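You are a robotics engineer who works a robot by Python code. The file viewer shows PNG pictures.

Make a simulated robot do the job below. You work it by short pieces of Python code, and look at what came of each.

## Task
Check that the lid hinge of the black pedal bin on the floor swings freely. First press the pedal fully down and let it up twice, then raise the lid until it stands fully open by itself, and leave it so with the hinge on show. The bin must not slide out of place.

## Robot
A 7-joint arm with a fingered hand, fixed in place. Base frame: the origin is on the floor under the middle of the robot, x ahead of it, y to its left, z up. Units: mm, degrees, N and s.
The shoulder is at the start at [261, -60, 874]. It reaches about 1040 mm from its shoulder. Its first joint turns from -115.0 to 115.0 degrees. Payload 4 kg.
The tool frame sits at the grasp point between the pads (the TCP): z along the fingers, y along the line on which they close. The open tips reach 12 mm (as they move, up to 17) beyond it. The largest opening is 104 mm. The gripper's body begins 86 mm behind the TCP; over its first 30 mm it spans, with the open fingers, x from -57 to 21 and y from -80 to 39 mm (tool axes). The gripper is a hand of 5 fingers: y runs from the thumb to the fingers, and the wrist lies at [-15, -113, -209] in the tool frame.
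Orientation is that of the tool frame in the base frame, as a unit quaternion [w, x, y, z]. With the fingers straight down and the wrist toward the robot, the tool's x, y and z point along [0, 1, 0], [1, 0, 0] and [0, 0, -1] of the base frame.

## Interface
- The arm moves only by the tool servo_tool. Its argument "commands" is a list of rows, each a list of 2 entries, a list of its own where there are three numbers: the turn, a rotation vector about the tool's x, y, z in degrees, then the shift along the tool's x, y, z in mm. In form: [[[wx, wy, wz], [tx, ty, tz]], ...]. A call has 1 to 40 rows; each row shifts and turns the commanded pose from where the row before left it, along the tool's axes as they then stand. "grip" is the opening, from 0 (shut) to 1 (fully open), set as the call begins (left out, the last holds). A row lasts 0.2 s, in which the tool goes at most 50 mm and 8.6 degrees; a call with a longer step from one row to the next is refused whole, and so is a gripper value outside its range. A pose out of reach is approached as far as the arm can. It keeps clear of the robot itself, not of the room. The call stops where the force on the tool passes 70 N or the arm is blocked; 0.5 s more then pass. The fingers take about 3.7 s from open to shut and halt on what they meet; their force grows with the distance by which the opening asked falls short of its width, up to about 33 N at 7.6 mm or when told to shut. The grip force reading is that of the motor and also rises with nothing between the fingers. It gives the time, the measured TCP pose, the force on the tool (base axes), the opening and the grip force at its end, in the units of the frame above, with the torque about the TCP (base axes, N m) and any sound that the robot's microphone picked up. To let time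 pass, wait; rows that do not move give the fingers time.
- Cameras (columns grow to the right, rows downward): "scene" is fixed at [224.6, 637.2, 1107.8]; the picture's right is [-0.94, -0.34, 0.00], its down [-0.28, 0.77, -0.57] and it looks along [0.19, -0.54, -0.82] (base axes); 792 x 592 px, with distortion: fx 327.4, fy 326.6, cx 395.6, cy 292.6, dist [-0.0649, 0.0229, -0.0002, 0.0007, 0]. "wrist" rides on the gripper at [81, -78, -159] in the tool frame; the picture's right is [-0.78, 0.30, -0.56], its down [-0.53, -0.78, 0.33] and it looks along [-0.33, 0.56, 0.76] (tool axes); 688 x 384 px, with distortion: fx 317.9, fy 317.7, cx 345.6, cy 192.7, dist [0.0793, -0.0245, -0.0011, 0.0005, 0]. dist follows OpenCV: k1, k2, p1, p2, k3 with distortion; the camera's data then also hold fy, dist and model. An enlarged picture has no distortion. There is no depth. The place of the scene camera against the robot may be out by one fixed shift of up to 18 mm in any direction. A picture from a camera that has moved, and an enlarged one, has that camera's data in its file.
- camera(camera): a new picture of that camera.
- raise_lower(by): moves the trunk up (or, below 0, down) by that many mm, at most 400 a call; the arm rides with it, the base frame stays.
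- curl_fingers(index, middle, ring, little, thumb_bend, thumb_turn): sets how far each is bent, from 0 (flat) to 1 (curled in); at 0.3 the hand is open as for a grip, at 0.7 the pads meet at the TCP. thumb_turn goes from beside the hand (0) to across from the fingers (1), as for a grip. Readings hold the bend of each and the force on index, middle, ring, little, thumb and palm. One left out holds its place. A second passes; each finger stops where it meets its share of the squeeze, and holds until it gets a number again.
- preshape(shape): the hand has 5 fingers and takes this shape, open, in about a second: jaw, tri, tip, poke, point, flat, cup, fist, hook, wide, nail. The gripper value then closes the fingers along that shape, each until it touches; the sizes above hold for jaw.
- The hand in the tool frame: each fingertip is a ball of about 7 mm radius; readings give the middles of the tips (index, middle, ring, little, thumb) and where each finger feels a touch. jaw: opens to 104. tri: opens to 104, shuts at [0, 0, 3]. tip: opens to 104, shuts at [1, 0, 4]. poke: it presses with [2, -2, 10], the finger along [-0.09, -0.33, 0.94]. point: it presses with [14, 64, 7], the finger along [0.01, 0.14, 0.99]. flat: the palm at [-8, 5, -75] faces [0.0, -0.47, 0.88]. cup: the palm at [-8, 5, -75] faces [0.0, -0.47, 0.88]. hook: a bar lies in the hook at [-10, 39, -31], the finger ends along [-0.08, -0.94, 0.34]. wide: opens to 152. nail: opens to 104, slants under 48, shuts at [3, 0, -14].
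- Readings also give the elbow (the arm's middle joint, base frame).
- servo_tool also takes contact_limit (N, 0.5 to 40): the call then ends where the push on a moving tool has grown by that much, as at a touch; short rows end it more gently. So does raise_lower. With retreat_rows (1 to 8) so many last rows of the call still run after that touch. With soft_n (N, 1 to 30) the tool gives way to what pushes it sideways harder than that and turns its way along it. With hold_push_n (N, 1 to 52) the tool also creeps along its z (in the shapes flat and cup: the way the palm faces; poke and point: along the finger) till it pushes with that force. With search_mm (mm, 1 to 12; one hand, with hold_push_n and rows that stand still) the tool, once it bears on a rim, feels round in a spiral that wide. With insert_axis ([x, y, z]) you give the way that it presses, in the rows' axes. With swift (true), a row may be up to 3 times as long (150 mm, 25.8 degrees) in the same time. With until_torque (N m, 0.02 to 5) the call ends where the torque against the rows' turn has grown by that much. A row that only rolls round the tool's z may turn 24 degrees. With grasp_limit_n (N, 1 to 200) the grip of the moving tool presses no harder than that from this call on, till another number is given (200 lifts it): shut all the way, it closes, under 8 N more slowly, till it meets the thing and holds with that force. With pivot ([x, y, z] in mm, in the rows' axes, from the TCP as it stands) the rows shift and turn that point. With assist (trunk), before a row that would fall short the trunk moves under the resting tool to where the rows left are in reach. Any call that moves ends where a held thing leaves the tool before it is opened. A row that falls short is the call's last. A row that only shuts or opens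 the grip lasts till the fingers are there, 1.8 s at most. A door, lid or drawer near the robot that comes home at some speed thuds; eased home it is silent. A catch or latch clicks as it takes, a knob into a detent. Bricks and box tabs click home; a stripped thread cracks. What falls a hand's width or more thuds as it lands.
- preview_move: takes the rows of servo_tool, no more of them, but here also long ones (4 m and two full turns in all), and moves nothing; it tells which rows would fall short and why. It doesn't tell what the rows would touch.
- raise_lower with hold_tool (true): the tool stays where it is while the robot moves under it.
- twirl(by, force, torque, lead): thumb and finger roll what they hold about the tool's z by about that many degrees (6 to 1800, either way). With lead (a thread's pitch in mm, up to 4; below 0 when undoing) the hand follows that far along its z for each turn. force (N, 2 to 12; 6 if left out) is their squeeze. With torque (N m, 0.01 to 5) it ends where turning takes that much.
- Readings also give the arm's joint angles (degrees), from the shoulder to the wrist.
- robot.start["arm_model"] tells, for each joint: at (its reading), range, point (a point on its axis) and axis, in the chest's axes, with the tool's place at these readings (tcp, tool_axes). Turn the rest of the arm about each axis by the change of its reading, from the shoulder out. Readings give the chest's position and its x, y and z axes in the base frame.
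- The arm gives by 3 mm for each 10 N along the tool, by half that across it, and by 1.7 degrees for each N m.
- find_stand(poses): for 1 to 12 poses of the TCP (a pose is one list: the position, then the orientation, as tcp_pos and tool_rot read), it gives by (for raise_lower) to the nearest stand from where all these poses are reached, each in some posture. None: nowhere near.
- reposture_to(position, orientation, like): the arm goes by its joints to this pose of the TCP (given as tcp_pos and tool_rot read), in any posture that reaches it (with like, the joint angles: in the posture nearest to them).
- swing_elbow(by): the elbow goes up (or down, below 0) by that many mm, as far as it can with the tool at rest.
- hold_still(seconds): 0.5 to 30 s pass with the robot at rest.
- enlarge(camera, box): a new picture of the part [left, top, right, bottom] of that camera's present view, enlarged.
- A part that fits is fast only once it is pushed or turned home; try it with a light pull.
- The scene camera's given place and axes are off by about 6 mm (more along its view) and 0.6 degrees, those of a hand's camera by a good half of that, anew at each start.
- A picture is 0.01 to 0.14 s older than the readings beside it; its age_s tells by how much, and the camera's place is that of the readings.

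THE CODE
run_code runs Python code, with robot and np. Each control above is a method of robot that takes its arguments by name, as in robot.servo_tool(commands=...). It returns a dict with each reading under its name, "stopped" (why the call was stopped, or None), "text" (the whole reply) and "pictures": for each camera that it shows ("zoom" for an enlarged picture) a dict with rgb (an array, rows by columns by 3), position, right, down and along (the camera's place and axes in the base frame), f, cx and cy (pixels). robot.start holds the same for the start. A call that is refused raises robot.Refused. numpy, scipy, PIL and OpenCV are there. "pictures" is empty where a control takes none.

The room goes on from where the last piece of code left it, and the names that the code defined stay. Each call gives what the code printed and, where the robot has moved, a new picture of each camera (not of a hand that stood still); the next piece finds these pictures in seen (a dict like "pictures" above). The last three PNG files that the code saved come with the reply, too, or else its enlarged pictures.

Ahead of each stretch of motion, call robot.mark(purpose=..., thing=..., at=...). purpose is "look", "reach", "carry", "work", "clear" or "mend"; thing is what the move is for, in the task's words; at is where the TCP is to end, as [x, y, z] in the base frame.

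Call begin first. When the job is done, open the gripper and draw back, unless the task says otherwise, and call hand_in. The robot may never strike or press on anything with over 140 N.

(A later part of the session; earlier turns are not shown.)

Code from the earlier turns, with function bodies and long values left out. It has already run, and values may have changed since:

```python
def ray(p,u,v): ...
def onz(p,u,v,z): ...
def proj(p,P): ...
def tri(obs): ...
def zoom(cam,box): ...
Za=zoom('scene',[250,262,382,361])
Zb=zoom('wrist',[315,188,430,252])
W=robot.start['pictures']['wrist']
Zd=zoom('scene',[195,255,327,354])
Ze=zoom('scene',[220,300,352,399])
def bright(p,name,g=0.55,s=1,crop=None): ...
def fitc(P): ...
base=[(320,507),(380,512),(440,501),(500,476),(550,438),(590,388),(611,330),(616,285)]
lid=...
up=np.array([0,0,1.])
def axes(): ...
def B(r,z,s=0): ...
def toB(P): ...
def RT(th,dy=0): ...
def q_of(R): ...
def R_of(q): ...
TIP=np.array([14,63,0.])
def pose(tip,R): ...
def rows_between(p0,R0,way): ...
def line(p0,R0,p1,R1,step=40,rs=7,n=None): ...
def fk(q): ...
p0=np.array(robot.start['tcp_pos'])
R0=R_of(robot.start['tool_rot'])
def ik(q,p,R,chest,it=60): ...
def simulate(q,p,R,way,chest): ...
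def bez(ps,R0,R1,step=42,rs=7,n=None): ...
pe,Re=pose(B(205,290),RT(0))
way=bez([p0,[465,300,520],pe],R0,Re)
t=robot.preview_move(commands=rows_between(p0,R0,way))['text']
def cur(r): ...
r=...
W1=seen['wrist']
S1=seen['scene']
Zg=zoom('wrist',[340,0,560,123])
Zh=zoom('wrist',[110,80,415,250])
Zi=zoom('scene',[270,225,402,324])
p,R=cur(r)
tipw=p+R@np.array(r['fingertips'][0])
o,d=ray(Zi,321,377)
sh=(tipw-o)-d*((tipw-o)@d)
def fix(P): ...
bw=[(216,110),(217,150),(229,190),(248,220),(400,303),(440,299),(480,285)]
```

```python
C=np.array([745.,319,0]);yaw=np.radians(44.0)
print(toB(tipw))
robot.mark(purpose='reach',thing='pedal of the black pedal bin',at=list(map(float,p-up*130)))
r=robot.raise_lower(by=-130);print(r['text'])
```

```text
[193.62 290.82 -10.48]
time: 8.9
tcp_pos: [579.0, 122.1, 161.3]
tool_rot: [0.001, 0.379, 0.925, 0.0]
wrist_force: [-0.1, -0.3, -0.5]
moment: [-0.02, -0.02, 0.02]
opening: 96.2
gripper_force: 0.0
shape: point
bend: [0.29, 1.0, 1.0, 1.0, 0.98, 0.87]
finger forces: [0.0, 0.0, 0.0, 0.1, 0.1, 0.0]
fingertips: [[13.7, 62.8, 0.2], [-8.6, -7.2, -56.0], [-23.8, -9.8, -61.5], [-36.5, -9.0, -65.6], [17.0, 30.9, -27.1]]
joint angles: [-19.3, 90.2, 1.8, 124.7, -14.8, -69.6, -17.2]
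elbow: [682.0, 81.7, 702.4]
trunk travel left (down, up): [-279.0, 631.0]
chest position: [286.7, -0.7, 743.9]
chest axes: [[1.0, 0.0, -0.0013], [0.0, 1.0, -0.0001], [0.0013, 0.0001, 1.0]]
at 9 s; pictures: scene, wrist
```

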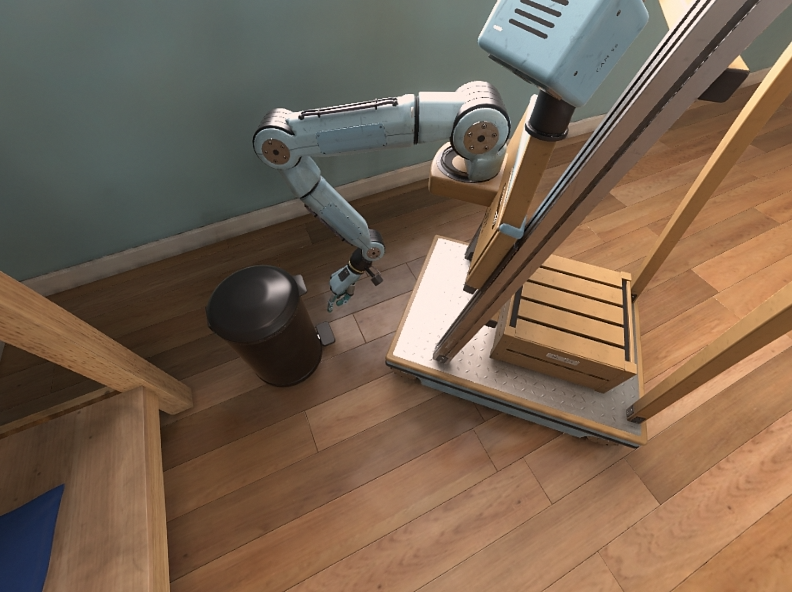

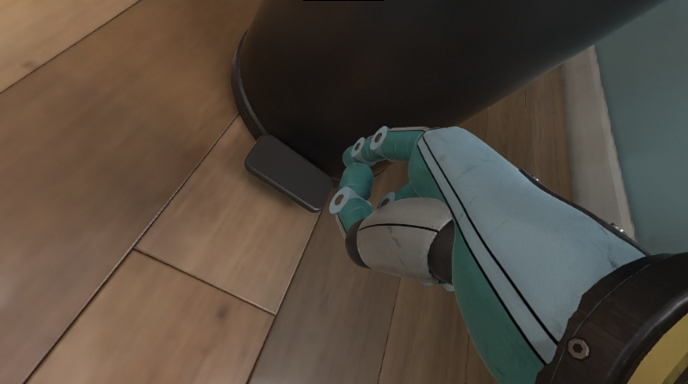

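```python
W2=seen['wrist']
Zj=zoom('wrist',[190,115,390,227]);bright(Zj,'j.png')
print(proj(Zj,[B(rr,45,s) for rr,s in [(129,46),(129,-46),(176,-46),(176,46),(152,0)]]))
p,R=cur(r)
way=[pose(B(156,65),RT(0)),pose(B(156,5),RT(0)),pose(B(156,65),RT(0)),pose(B(170,280),RT(35)),pose(B(135,325),RT(40)),pose(B(60,540),RT(45)),pose(B(-170,615),RT(50))]
print(robot.preview_move(commands=rows_between(p,R,way))['text'])
simulate(r['joint angles'],p,R,way,np.array(r['chest position']))
```

```text
[[259.28  58.56]
 [497.32 230.88]
 [446.1  346.45]
 [182.1  170.34]
 [353.8  201.97]]
every row is in reach
fingertips at the last pose, as now bent (base frame): [[867.0, 435.0, 616.0], [819.0, 357.0, 599.0], [826.0, 342.0, 600.0], [833.0, 331.0, 603.0], [835.0, 408.0, 609.0]]
[597. 157.  65.] [-22. 101.   4. 107. -12. -62. -16.] 0.0 [665.  92. 625.]
[597. 157.   5.] [-22. 109.   4.  96. -12. -59. -15.] 0.0 [647.  86. 572.]
[597. 157.  65.] [-22. 101.   4. 107. -12. -62. -16.] 0.0 [665.  92. 625.]
[595. 155. 244.] [ -17.   98.    1.  127.  -28. -112.  -22.] 0.0 [683.  57. 644.]
[623. 182. 285.] [ -17.   93.    3.  128.  -28. -113.  -22.] 0.0 [688.  64. 680.]
[680. 236. 495.] [ -16.   61.   11.  144.  -21. -101.  -18.] 0.0 [658.  54. 917.]
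[848. 399. 567.] [-21.  55.  17. 112. -12. -70. -11.] 0.0 [625.  83. 958.]
at 9 s; pictures: scene, wrist, j.png
```

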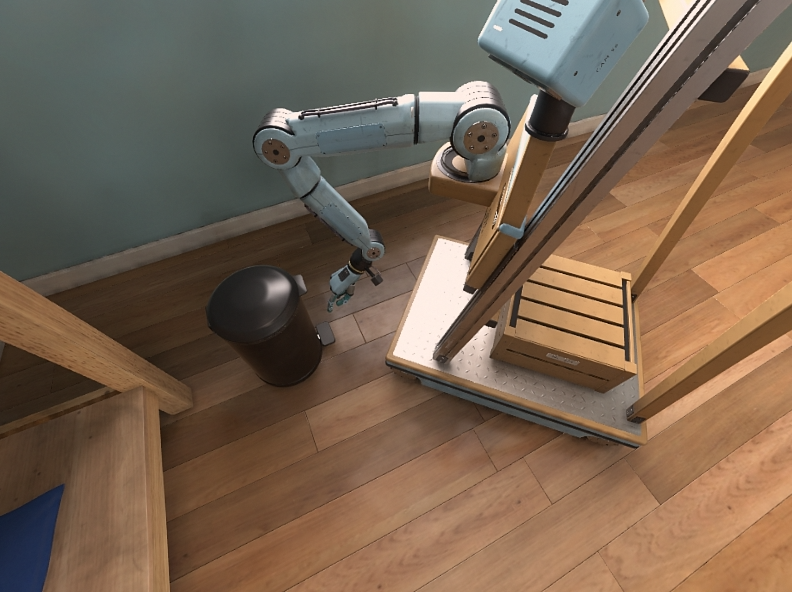

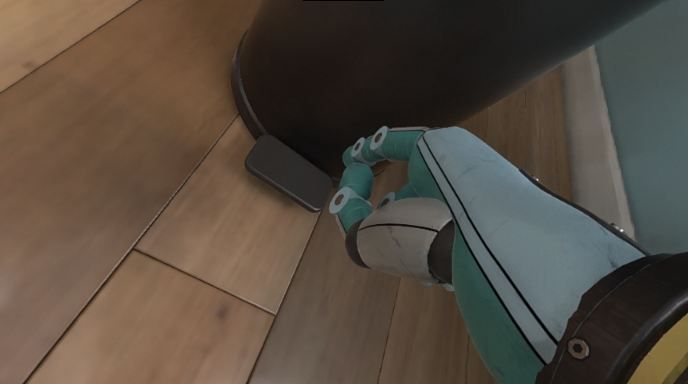

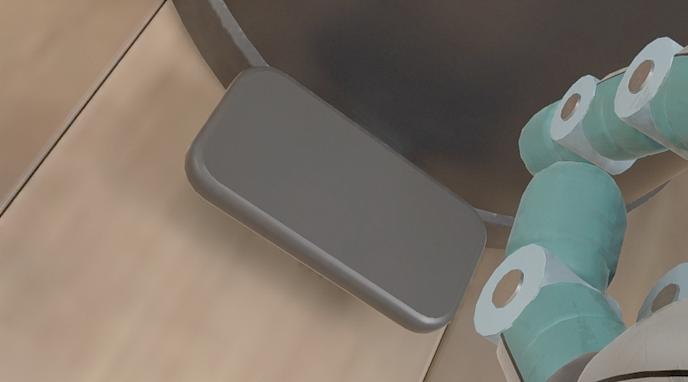

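```python
def show(r):
    p,R=cur(r);a,l=axes();F=np.array(r['wrist_force'])
    print('t',r['time'],'stop',r['stopped'],'tipB',toB(p+R@np.array(r['fingertips'][0])),'F(a,l,z)',np.array([F@a,F@l,F[2]]),'ff',r['finger forces'],'tip',r['fingertips'][0],{k:v for k,v in r.items() if 'sound' in k or 'touch' in k or 'heard' in k})
pe,Re=pose(B(153,64),RT(0))
robot.mark(purpose='reach',thing='pedal of the black pedal bin',at=list(map(float,pe)))
r=robot.servo_tool(commands=rows_between(p,R,bez([p,pe+up*45,pe],R,Re,step=30)));show(r)
p,R=cur(r)
pd,_=pose(B(153,12),RT(0))
robot.mark(purpose='work',thing='pedal of the black pedal bin',at=list(map(float,pd)))
r=robot.servo_tool(commands=rows_between(p,R,line(p,R,pd,Re,step=4)),contact_limit=16);show(r);print(r['text'])
```

```text
t 10.6 stop None tipB [152.82  64.83  -0.56] F(a,l,z) [ 0.08 -0.49  0.3 ] ff [0.0, 0.0, 0.0, 0.0, 0.0, 0.0] tip [13.7, 62.8, 0.2] {}
t 12.6 stop stopped in row 8: the force on the tool changed by as much as was asked; the commanded pose now lies on the row's line, as far along as the tool got tipB [153.44  48.29  -0.1 ] F(a,l,z) [-1.83 -0.74  3.4 ] ff [3.3, 0.0, 0.0, 0.0, 0.0, 0.0] tip [13.7, 62.8, 0.2] {'touch': [[13.7, 63.0, 5.1], None, None, None, None], 'heard': 'thud'}
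time: 12.6
tcp_pos: [599.0, 158.9, 47.0]
tool_rot: [0.004, 0.391, 0.92, 0.011]
wrist_force: [-0.8, -1.8, 3.4]
moment: [0.14, -0.13, 0.01]
opening: 0.0
gripper_force: 0.0
shape: point
bend: [0.29, 1.0, 1.0, 1.0, 0.98, 0.87]
finger forces: [3.3, 0.0, 0.0, 0.0, 0.0, 0.0]
fingertips: [[13.7, 62.8, 0.2], [-8.6, -7.2, -56.0], [-23.8, -9.8, -61.5], [-36.5, -9.0, -65.6], [17.0, 30.9, -27.1]]
touch: [[13.7, 63.0, 5.1], -, -, -, -]
joint angles: [-21.1, 103.4, 4.2, 103.6, -12.6, -63.0, -15.6]
elbow: [661.5, 90.0, 607.4]
joints allow a turn about the tool's z of: [100.0, -330.0]
trunk travel left (down, up): [-279.0, 631.0]
chest position: [286.6, -0.7, 743.8]
chest axes: [[1.0, 0.0001, -0.0012], [-0.0001, 1.0, -0.0002], [0.0012, 0.0002, 1.0]]
heard: thud
stopped in row 8: the force on the tool changed by as much as was asked; the commanded pose now lies on the row's line, as far along as the tool got
at 13 s; pictures: scene, wrist
```

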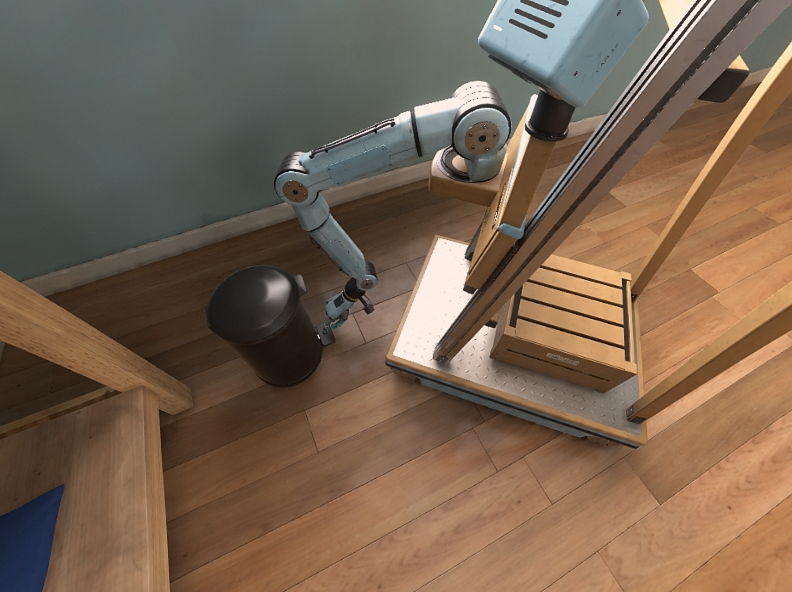

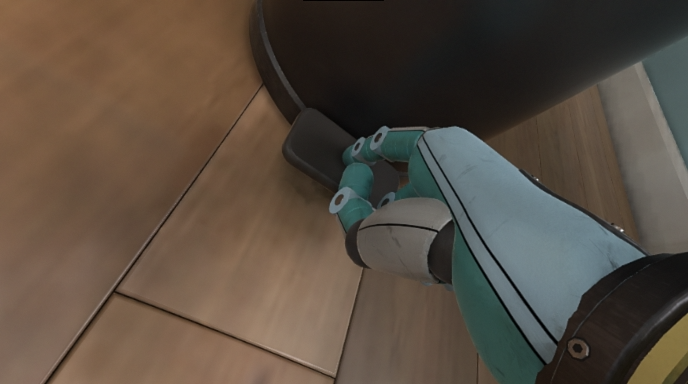

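```python
p,R=cur(r)
def shift_rows(R,d,n):
    v=R.T@np.array(d,float)/n;return [[[0,0,0],list(map(float,v))] for _ in range(n)]
r=robot.servo_tool(commands=shift_rows(R,-up*14,5),contact_limit=34);show(r)
Zk=zoom('scene',[170,190,430,400])
```

```text
t 14.3 stop None tipB [152.16  41.39   0.64] F(a,l,z) [-4.4   0.77 14.3 ] ff [14.1, 0.0, 0.1, 0.0, 0.1, 0.0] tip [14.3, 64.0, -1.5] {'touch': [[14.8, 67.8, 4.7], None, None, None, None]}
at 15 s; pictures: scene, wrist, 033_zoom.png
```

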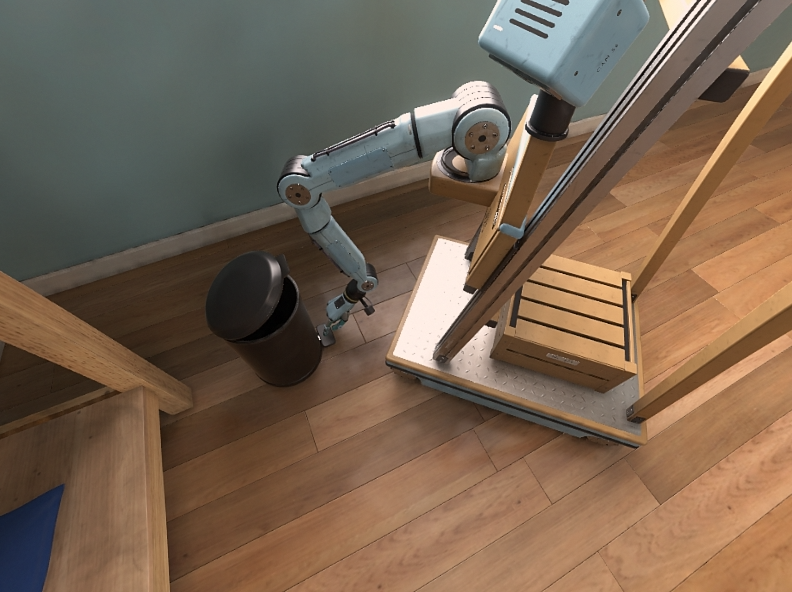

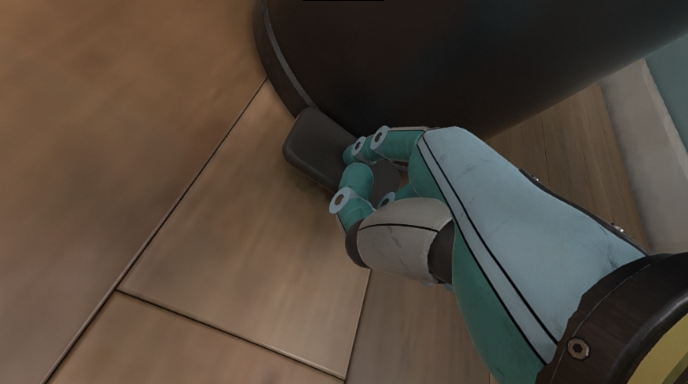

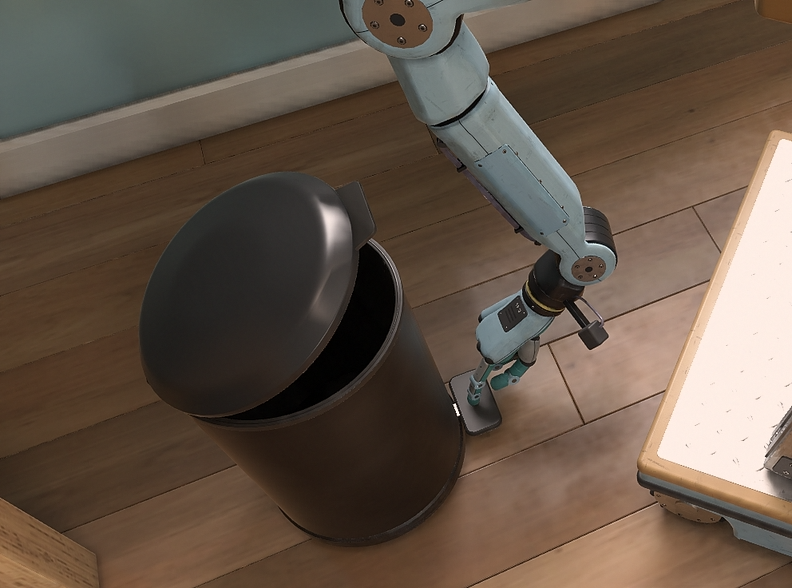

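```python
def onplane(P,u,v,s):
    o,d=ray(P,u,v);a,l=axes();t=(s-(o-C)@l)/(d@l);return toB(o+d*t)
print('tab near corner',onplane(fix(Zk),374,232,34),'far',onplane(fix(Zk),357,180,-34),'closed',onplane(fix(Za),349,174,34),onplane(fix(Za),311,75,-34))
a,l=axes()
r=robot.servo_tool(commands=shift_rows(R,-up*18-a*1.5,6),contact_limit=16);show(r)
Zl=zoom('scene',[130,170,430,400])
```

```text
tab near corner [123.33 457.22  34.  ] far [123.77 458.83 -34.  ] closed [148.54 359.69  34.  ] [147.47 356.54 -34.  ]
t 16.5 stop None tipB [150.89  21.67  -0.33] F(a,l,z) [-1.2   0.05 13.3 ] ff [12.8, 0.0, 0.0, 0.0, 0.0, 0.1] tip [13.6, 65.2, 0.3] {'touch': [[13.6, 69.1, 5.3], None, None, None, None], 'heard': 'click'}
at 16 s; pictures: scene, wrist, 036_zoom.png
```

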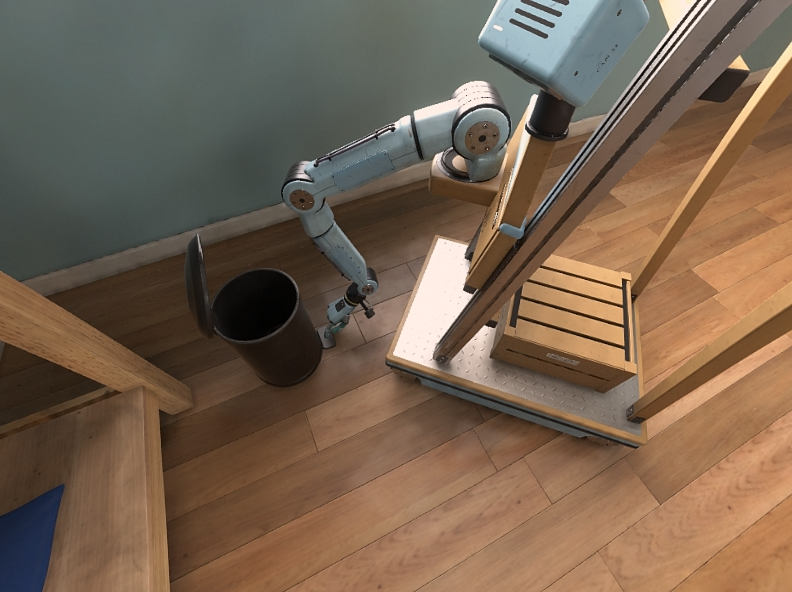

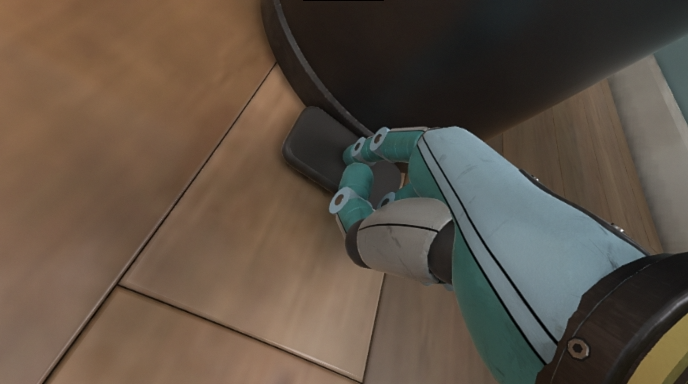

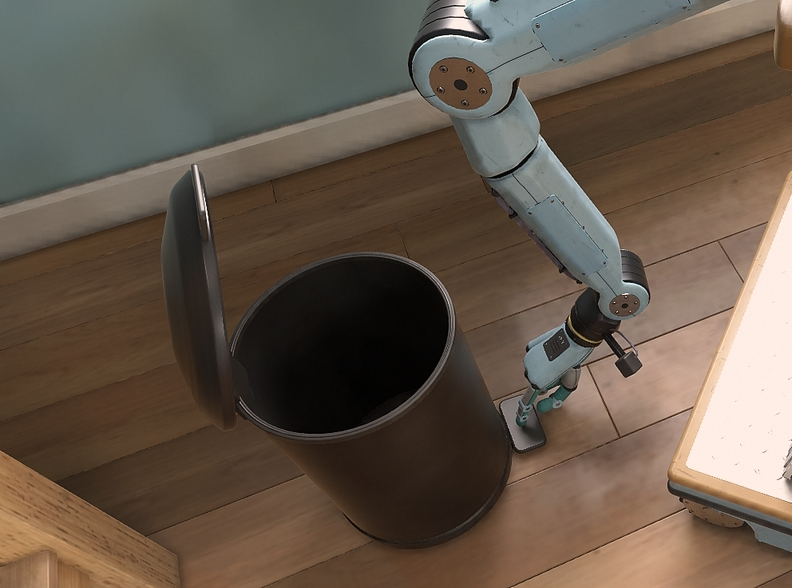

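```python
print('tab',onplane(fix(Zl),203,212,34),onplane(fix(Zl),194,165,-34))
r=robot.servo_tool(commands=shift_rows(R,-up*3.5,2),contact_limit=14);show(r)
Zm=zoom('scene',[130,170,430,400])
```

```text
tab [-25.41 602.69  34.  ] [-29.77 596.56 -34.  ]
t 17.5 stop None tipB [151.28  21.41  -0.04] F(a,l,z) [-2.41  0.52 18.3 ] ff [17.9, 0.0, 0.0, 0.0, 0.0, 0.1] tip [13.7, 63.6, -1.6] {'touch': [[14.1, 68.1, 3.7], None, None, None, None]}
at 18 s; pictures: scene, wrist, 039_zoom.png
```

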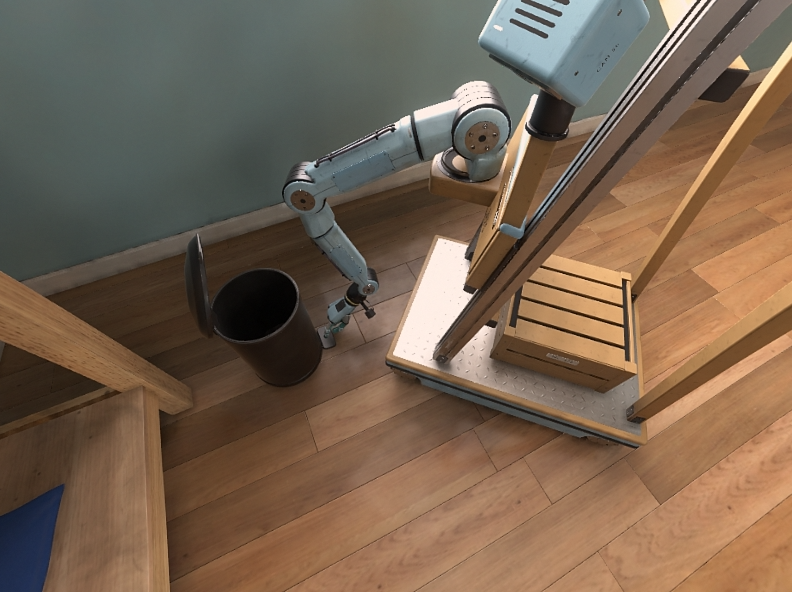

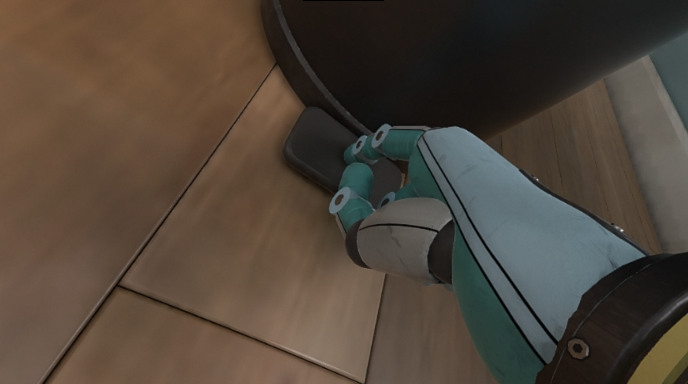

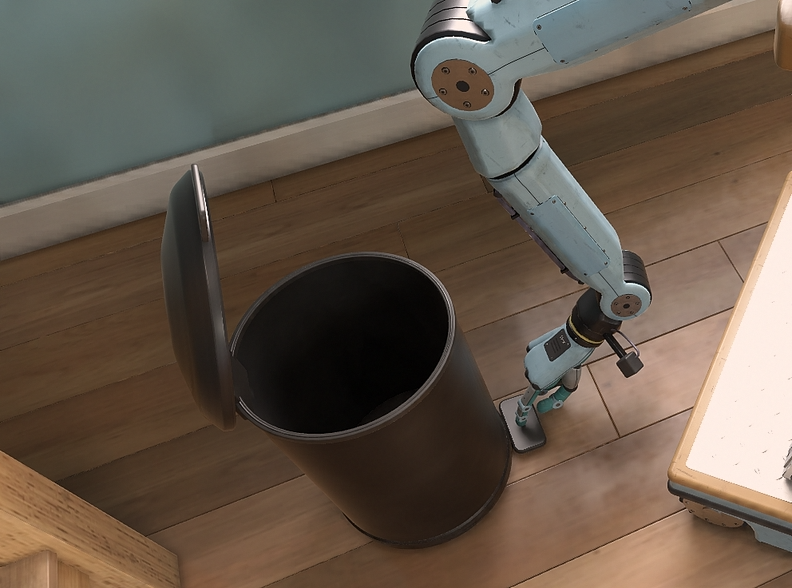

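```python
def prof_rows(R,d,prof):
    d=np.array(d,float);prof=np.array(prof,float)/np.sum(prof)
    return [[[0,0,0],list(map(float,R.T@d*k))] for k in prof]
p,_=cur(r)
UP=[4,5,5,4,3,2.5,2,1.5,1.5,1.5,1.5,1.5,2,3,4,3]
robot.mark(purpose='work',thing='pedal of the black pedal bin',at=[599.,159.,56.5])
r=robot.servo_tool(commands=prof_rows(R,up*45,UP));show(r)
Zn=zoom('scene',[190,250,370,400])
```

```text
t 21.2 stop None tipB [155.53  56.85   0.51] F(a,l,z) [-0.71 -0.01 -0.2 ] ff [0.1, 0.0, 0.0, 0.0, 0.0, 0.0] tip [13.7, 62.2, -1.0] {'heard': 'thud'}
at 21 s; pictures: scene, wrist, 042_zoom.png
```

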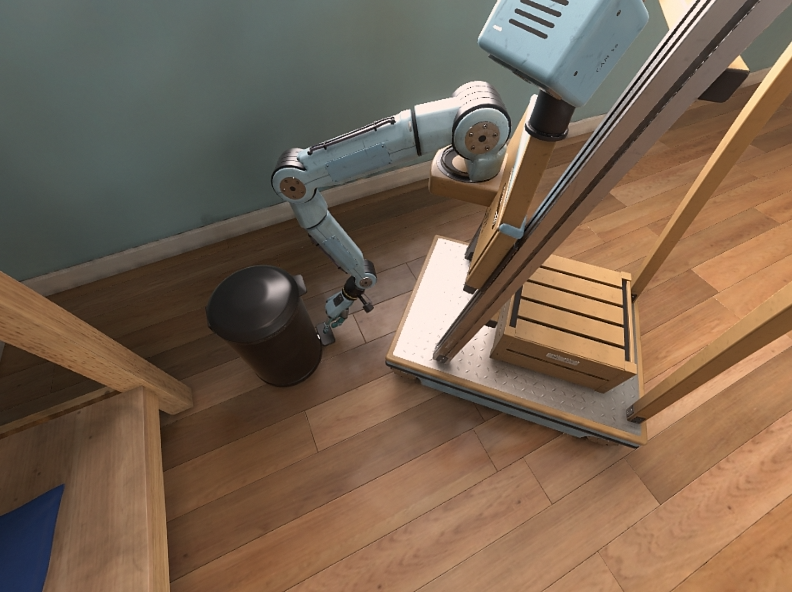

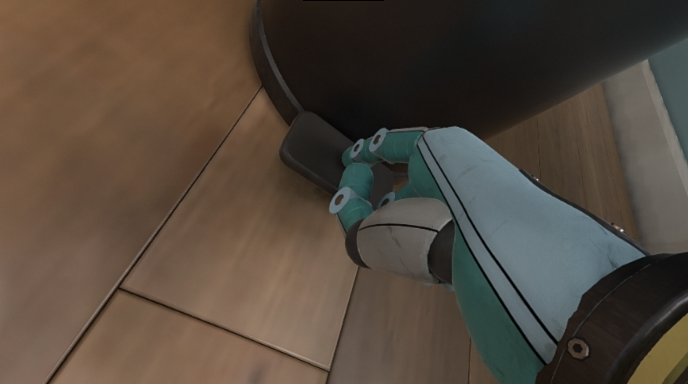

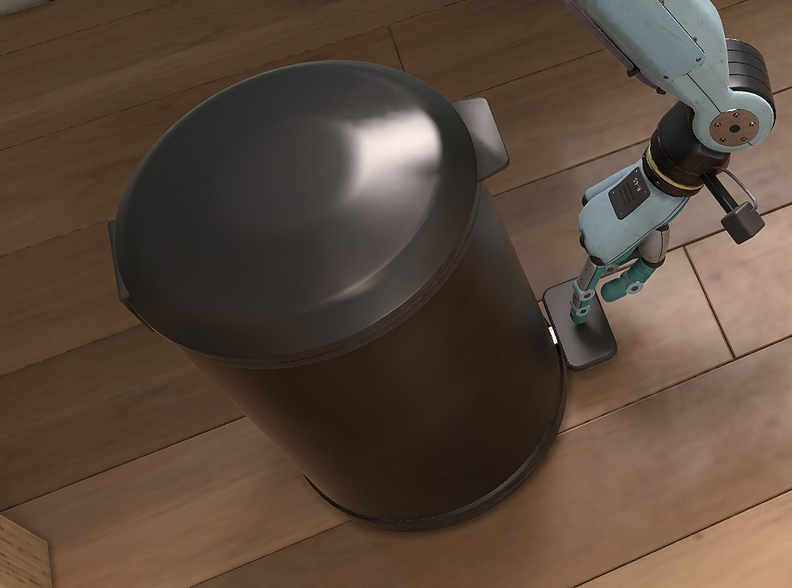

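```python
p,R=cur(r)
robot.mark(purpose='work',thing='pedal of the black pedal bin',at=list(map(float,p-up*45)))
r=robot.servo_tool(commands=prof_rows(R,-up*45,[4,4,4,4,4,4,4,4,3.5,3,2.5,2,2]),contact_limit=36);show(r)
Zo=zoom('scene',[130,170,430,400])
```

```text
t 24.2 stop None tipB [151.88  22.49  -0.57] F(a,l,z) [-6.64 -0.54 18.7 ] ff [19.8, 0.0, 0.0, 0.0, 0.0, 0.0] tip [13.6, 63.8, -1.0] {'touch': [[14.5, 69.9, 4.0], None, None, None, None], 'heard': 'click'}
at 24 s; pictures: scene, wrist, 045_zoom.png
```

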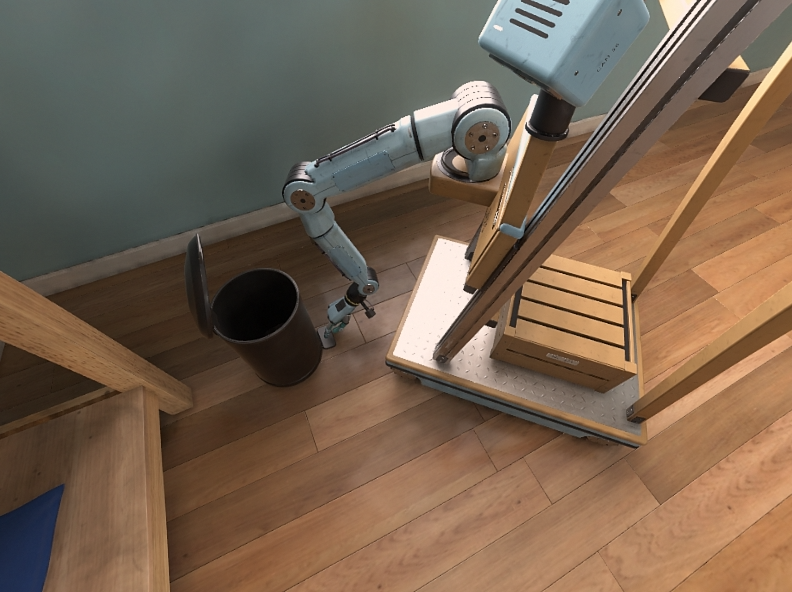

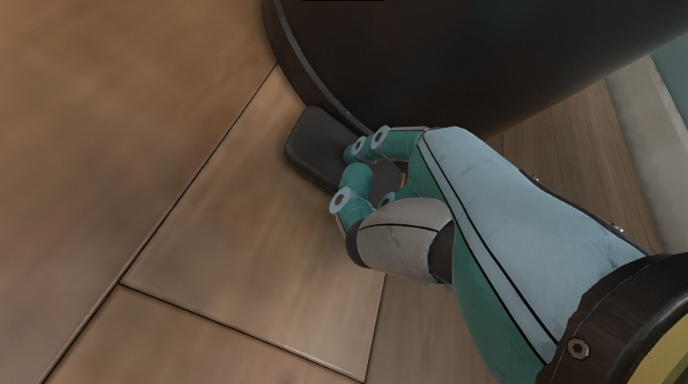

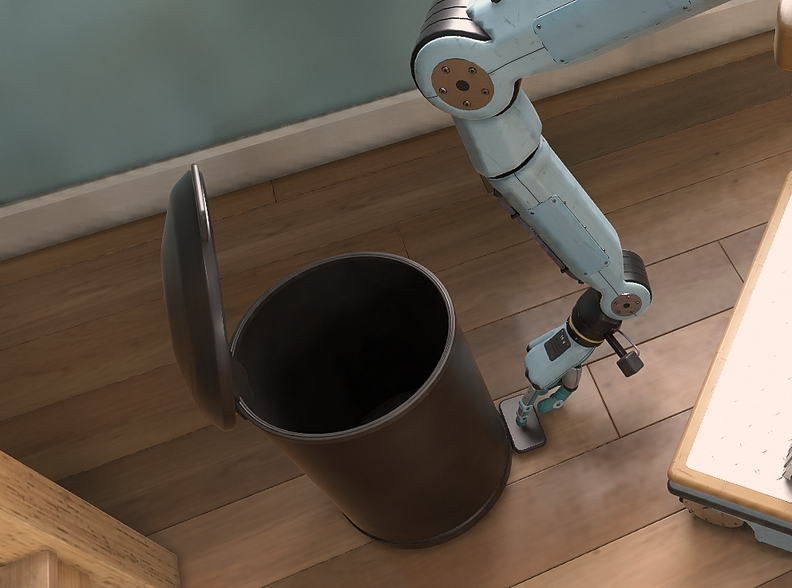

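```python
Zp=zoom('scene',[130,222,262,321]);bright(Zp,'p.png')
Zq=zoom('scene',[160,270,292,369]);bright(Zq,'q.png')
print(fitc([(148,358),(123.5,458),(-27.5,599.5)]))
UP=[4,4,4,3,3,2.5,2.5,2,1.5,1.5,1,1,1,1,1,1.5,2,2.5,3,3]
robot.mark(purpose='work',thing='pedal of the black pedal bin',at=list(map(float,p)))
r=robot.servo_tool(commands=prof_rows(R,up*45,UP));show(r);print(r['joint angles'])
```

```text
(array([-125.02,  344.11]), np.float64(273.4), np.float64(0.0))
t 28.6 stop None tipB [154.8   56.68   0.86] F(a,l,z) [ 0.42  0.29 -0.5 ] ff [0.1, 0.0, 0.1, 0.1, 0.0, 0.1] tip [13.5, 63.5, -0.1] {'heard': 'thud'}
[-21.2, 101.9, 4.4, 105.2, -11.9, -62.0, -15.9]
at 29 s; pictures: scene, wrist, p.png, q.png
```

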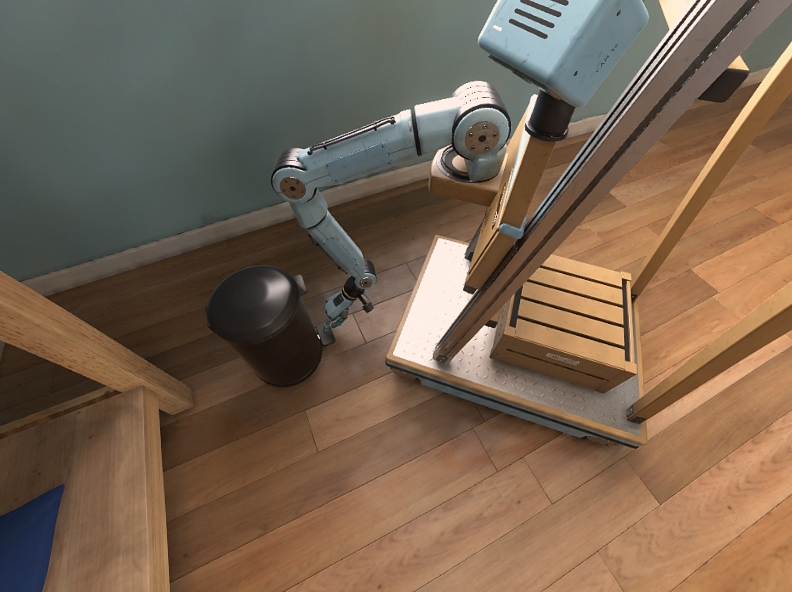

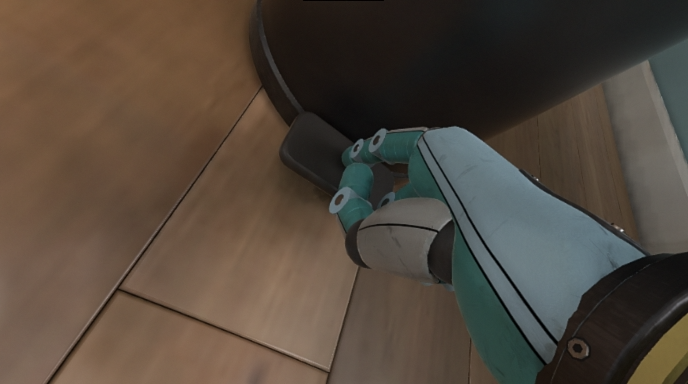

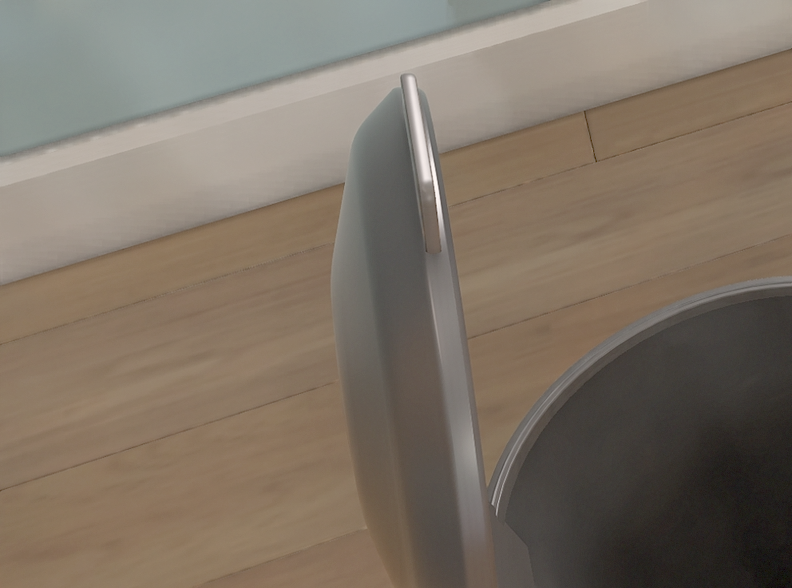

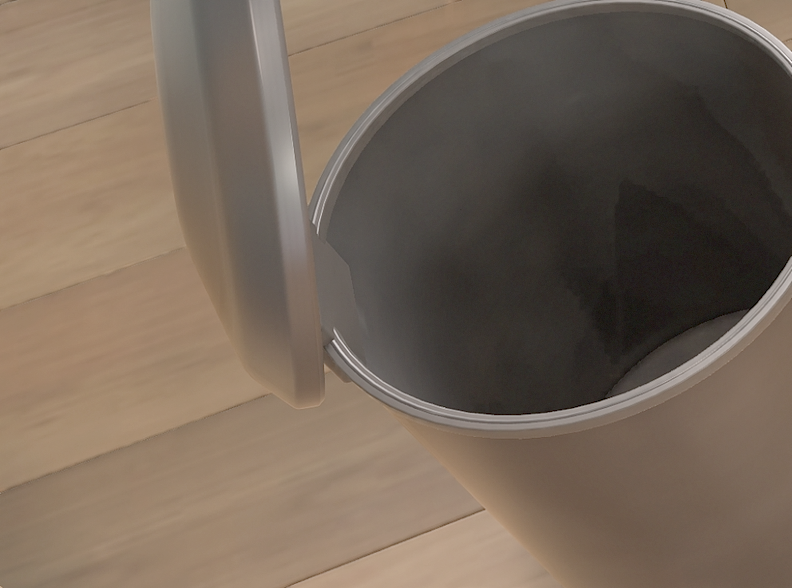

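```python
p,R=cur(r)
H=np.array([-127.,348.])
def arc(phi,rad=260,off=0):
    f=np.radians(phi);return B(H[0]+rad*np.cos(f),H[1]+rad*np.sin(f))
tip0=p+R@TIP
w1=[pose(t,Rr) for t,Rr in bez([tip0,B(168,250),B(136,322)],R,RT(40),step=36,rs=6)]
def th_of(phi): return 40+10*np.clip((phi-5)/60,0,1)
def rad_of(phi): return np.interp(phi,[-6,3,15,100],[264,262,259,259])
phis=[-4,-1,3,8,14,20,26,32,38,44,50,56,62,67,71,74]
w2=[pose(arc(f,rad_of(f)),RT(th_of(f))) for f in phis]
print(robot.preview_move(commands=rows_between(p,R,w1+w2))['text'])
simulate(r['joint angles'],p,R,w1+w2,np.array(r['chest position']))
print([toB(pp+RR@TIP).round() for pp,RR in w1+w2])
```

```text
every row is in reach
fingertips at the last pose, as now bent (base frame): [[787.0, 358.0, 597.0], [739.0, 280.0, 580.0], [746.0, 265.0, 581.0], [753.0, 254.0, 584.0], [755.0, 331.0, 589.0]]
[596. 158.  65.] [-21. 102.   4. 107. -12. -65. -16.] 0.0 [665.  87. 619.]
[596. 157.  85.] [-20. 101.   4. 110. -14. -70. -17.] 0.0 [669.  83. 625.]
[595. 156. 113.] [-19. 100.   4. 114. -16. -78. -17.] 0.0 [673.  76. 632.]
[596. 157. 141.] [-18.  99.   4. 117. -18. -85. -18.] 0.0 [677.  71. 638.]
[598. 158. 169.] [-18.  98.   3. 120. -20. -92. -19.] 0.0 [680.  66. 644.]
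[601. 161. 197.] [-17.  97.   3. 123. -23. -98. -20.] 0.0 [682.  63. 650.]
[605. 165. 225.] [ -17.   96.    3.  125.  -25. -104.  -20.] 0.0 [685.  61. 657.]
[612. 171. 253.] [ -17.   95.    3.  127.  -27. -109.  -21.] 0.0 [687.  60. 666.]
[618. 177. 273.] [ -17.   94.    3.  128.  -28. -111.  -22.] 0.0 [688.  61. 673.]
[622. 181. 282.] [ -17.   94.    3.  128.  -28. -113.  -22.] 0.0 [688.  61. 677.]
[622. 181. 289.] [ -17.   93.    3.  129.  -28. -113.  -22.] 0.0 [689.  62. 684.]
[622. 181. 303.] [ -17.   91.    3.  131.  -28. -113.  -22.] 0.0 [691.  62. 696.]
[623. 182. 321.] [ -17.   89.    4.  133.  -28. -113.  -22.] 0.0 [692.  62. 714.]
[626. 185. 343.] [ -17.   86.    4.  136.  -28. -113.  -22.] 0.0 [693.  63. 735.]
[631. 190. 369.] [ -17.   82.    5.  138.  -28. -113.  -22.] 0.0 [693.  63. 761.]
[638. 196. 394.] [ -16.   79.    5.  140.  -27. -112.  -22.] 0.0 [691.  62. 787.]
[646. 204. 418.] [ -16.   75.    7.  142.  -26. -111.  -21.] 0.0 [688.  61. 815.]
[656. 213. 441.] [ -16.   71.    8.  143.  -25. -109.  -21.] 0.0 [682.  60. 843.]
[668. 225. 463.] [ -16.   68.    9.  143.  -24. -107.  -20.] 0.0 [675.  58. 870.]
[681. 238. 482.] [ -16.   64.   11.  142.  -22. -104.  -19.] 0.0 [666.  57. 895.]
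[696. 252. 500.] [ -16.   61.   12.  141.  -20. -101.  -17.] 0.0 [657.  57. 916.]
[712. 268. 516.] [-17.  58.  13. 139. -19. -97. -16.] 0.0 [649.  57. 933.]
[729. 284. 529.] [-17.  57.  14. 137. -18. -94. -15.] 0.0 [642.  58. 946.]
[744. 299. 538.] [-17.  55.  15. 134. -17. -91. -14.] 0.0 [636.  59. 955.]
[756. 310. 545.] [-18.  54.  16. 132. -16. -88. -14.] 0.0 [632.  60. 961.]
[766. 319. 549.] [-18.  54.  16. 130. -15. -86. -13.] 0.0 [630.  61. 964.]
[array([156.,  68.,   1.]), array([157.,  91.,   1.]), array([158., 124.,   1.]), array([159., 157.,   1.]), array([158., 191.,   0.]), array([157., 224.,   0.]), array([153., 257.,   0.]), array([147., 290.,   0.]), array([140., 312.,   0.]), array([136., 322.,   0.]), array([136., 330.,  -0.]), array([136., 343.,   0.]), array([135., 362.,   0.]), array([131., 384.,  -0.]), array([125., 411.,   0.]), array([116., 437.,  -0.]), array([106., 462.,   0.]), array([ 93., 485.,   0.]), array([ 77., 507.,  -0.]), array([ 59., 528.,   0.]), array([ 39., 546.,   0.]), array([ 18., 563.,  -0.]), array([ -5., 577.,  -0.]), array([-26., 586.,   0.]), array([-43., 593.,   0.]), array([-56., 597.,   0.])]
at 29 s; pictures: scene, wrist
```

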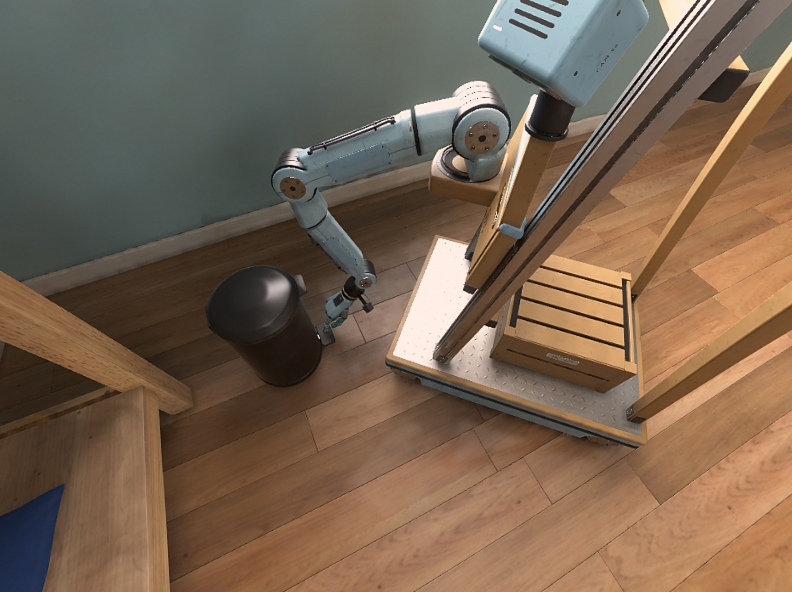

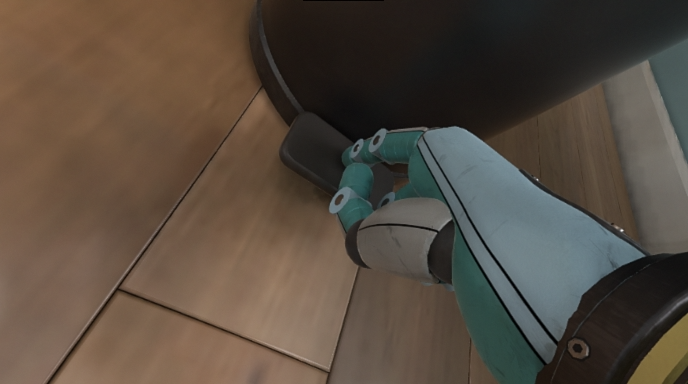

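```python
w1=[pose(t,Rr) for t,Rr in bez([tip0,B(168,250),B(137,316)],R,RT(40),step=34,rs=6)]
robot.mark(purpose='reach',thing='lid of the black pedal bin',at=list(map(float,w1[-1][0])))
r=robot.servo_tool(commands=rows_between(p,R,w1));show(r);print(r['joint angles'])
Zr=zoom('scene',[250,235,382,334]);bright(Zr,'r.png',.7)
Zs=zoom('wrist',[260,70,490,198]);bright(Zs,'s.png',.6)
print(proj(Zs,[B(148,358,34),B(148,358,-34),B(148,353,0),B(122,316,0)]))
```

```text
t 31.0 stop None tipB [135.2  315.22  -3.24] F(a,l,z) [-0.85  0.13  0.2 ] ff [0.0, 0.0, 0.0, 0.1, 0.1, 0.1] tip [13.5, 63.5, -0.1] {}
[-10.1, 94.6, 6.5, 127.1, -33.1, -108.6, -28.1]
[[285.86  24.24]
 [521.47 226.3 ]
 [394.8  150.31]
 [267.72 252.56]]
at 31 s; pictures: scene, wrist, r.png, s.png
```

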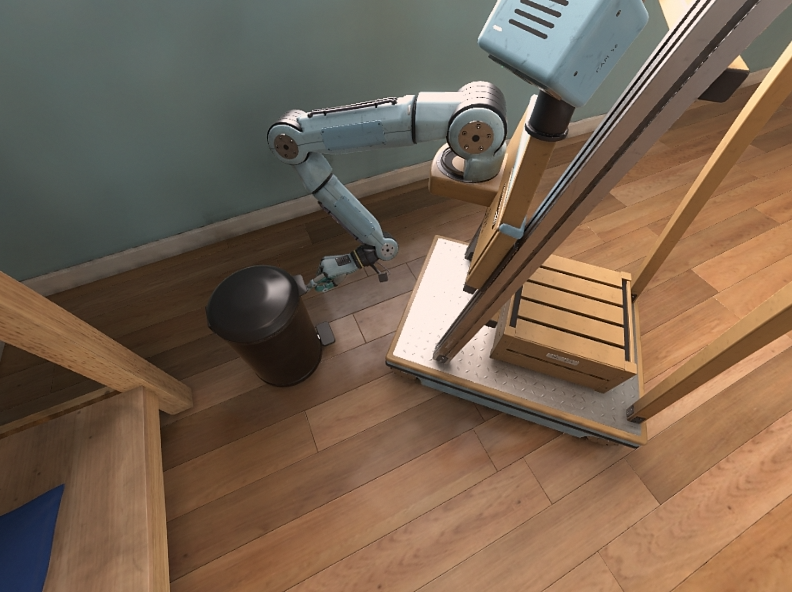

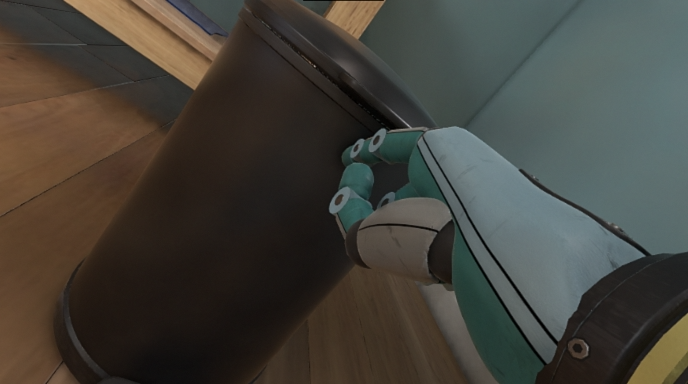

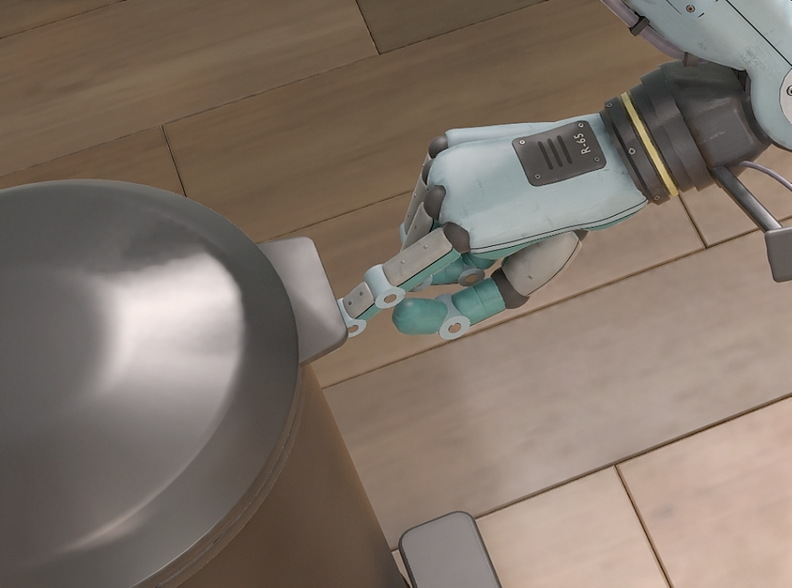

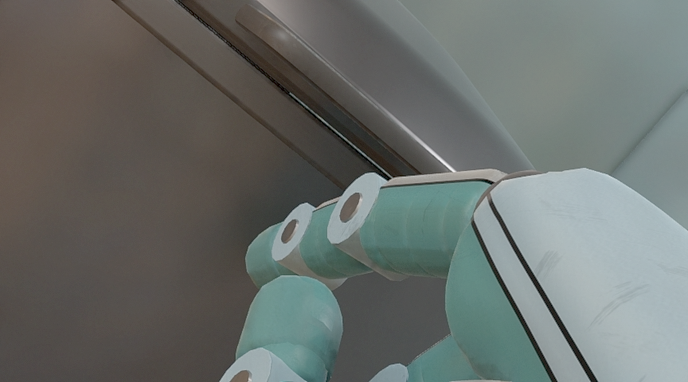

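```python
cmd=w1[-1]
def rad_of(phi): return np.interp(phi,[-6,3,15,100],[265,263,259,259])
wa=[pose(arc(f,rad_of(f)),RT(th_of(f))) for f in [-5,-3,-1,1,3]]
phis=[7,12,18,24,30,36,42,48,54,60,65,69,72]
wb=[pose(arc(f,rad_of(f)),RT(th_of(f))) for f in phis]
robot.mark(purpose='work',thing='lid of the black pedal bin',at=list(map(float,wb[-1][0])))
r=robot.servo_tool(commands=rows_between(*cmd,wa),contact_limit=6);show(r)
if r['stopped'] is None and 0.4<r['finger forces'][0]<5:
    cmd=wa[-1]
    r=robot.servo_tool(commands=rows_between(*cmd,wb));show(r);cmd=wb[-1]
Zt=zoom('scene',[130,170,430,400])
```

```text
t 33.2 stop None tipB [135.25 361.6   -0.9 ] F(a,l,z) [-1.07  0.62 -0.6 ] ff [1.3, 0.1, 0.0, 0.1, 0.0, 0.0] tip [13.5, 63.5, -0.1] {'touch': [[14.1, 66.9, -21.5], None, None, None, None]}
t 36.4 stop None tipB [-48.69 596.75  -1.67] F(a,l,z) [ 0.22 -0.35 -0.7 ] ff [0.1, 0.0, 0.1, 0.0, 0.1, 0.0] tip [13.8, 64.1, -1.3] {}
at 36 s; pictures: scene, wrist, 059_zoom.png
```

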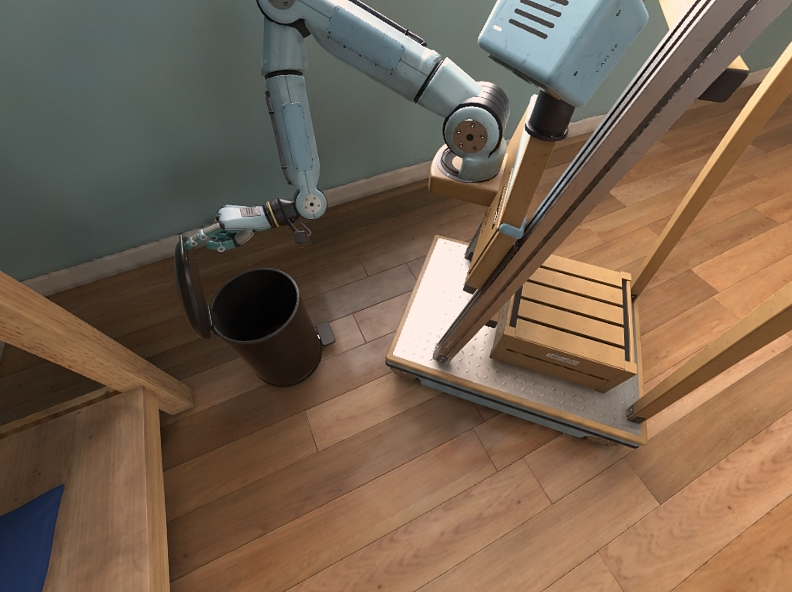

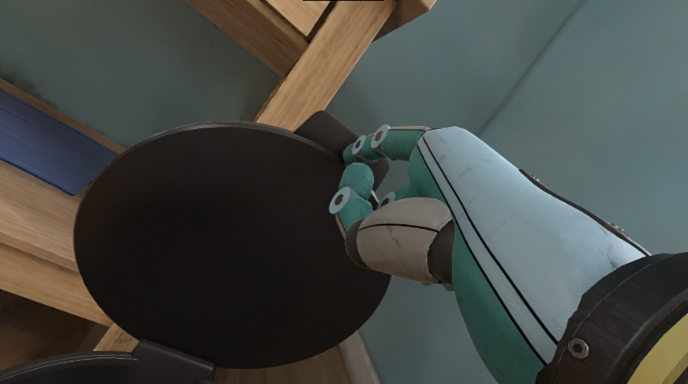

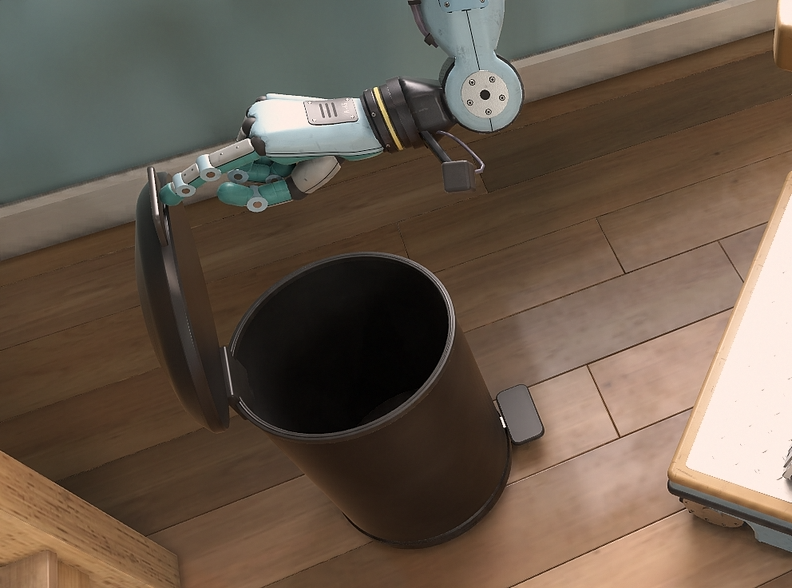

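```python
print('tab',onplane(fix(Zt),156,213,34),onplane(fix(Zt),150,167,-34))
wc=[pose(arc(f,259),RT(50)) for f in np.arange(74,93,2.)]
robot.mark(purpose='work',thing='lid of the black pedal bin',at=list(map(float,wc[-1][0])))
r=robot.servo_tool(commands=rows_between(*cmd,wc),contact_limit=3);show(r);cmd=wc[-1]
Zu=zoom('scene',[60,170,360,400])
```

```text
tab [-55.22 615.11  34.  ] [-60.38 606.66 -34.  ]
t 40.9 stop stopped in row 10: the force on the tool changed by as much as was asked; the commanded pose now lies on the row's line, as far along as the tool got tipB [-135.14  608.04   -2.81] F(a,l,z) [-0.3   0.84  0.  ] ff [0.2, 0.0, 0.0, 0.0, 0.0, 0.1] tip [14.2, 63.0, -0.1] {}
at 41 s; pictures: scene, wrist, 062_zoom.png
```

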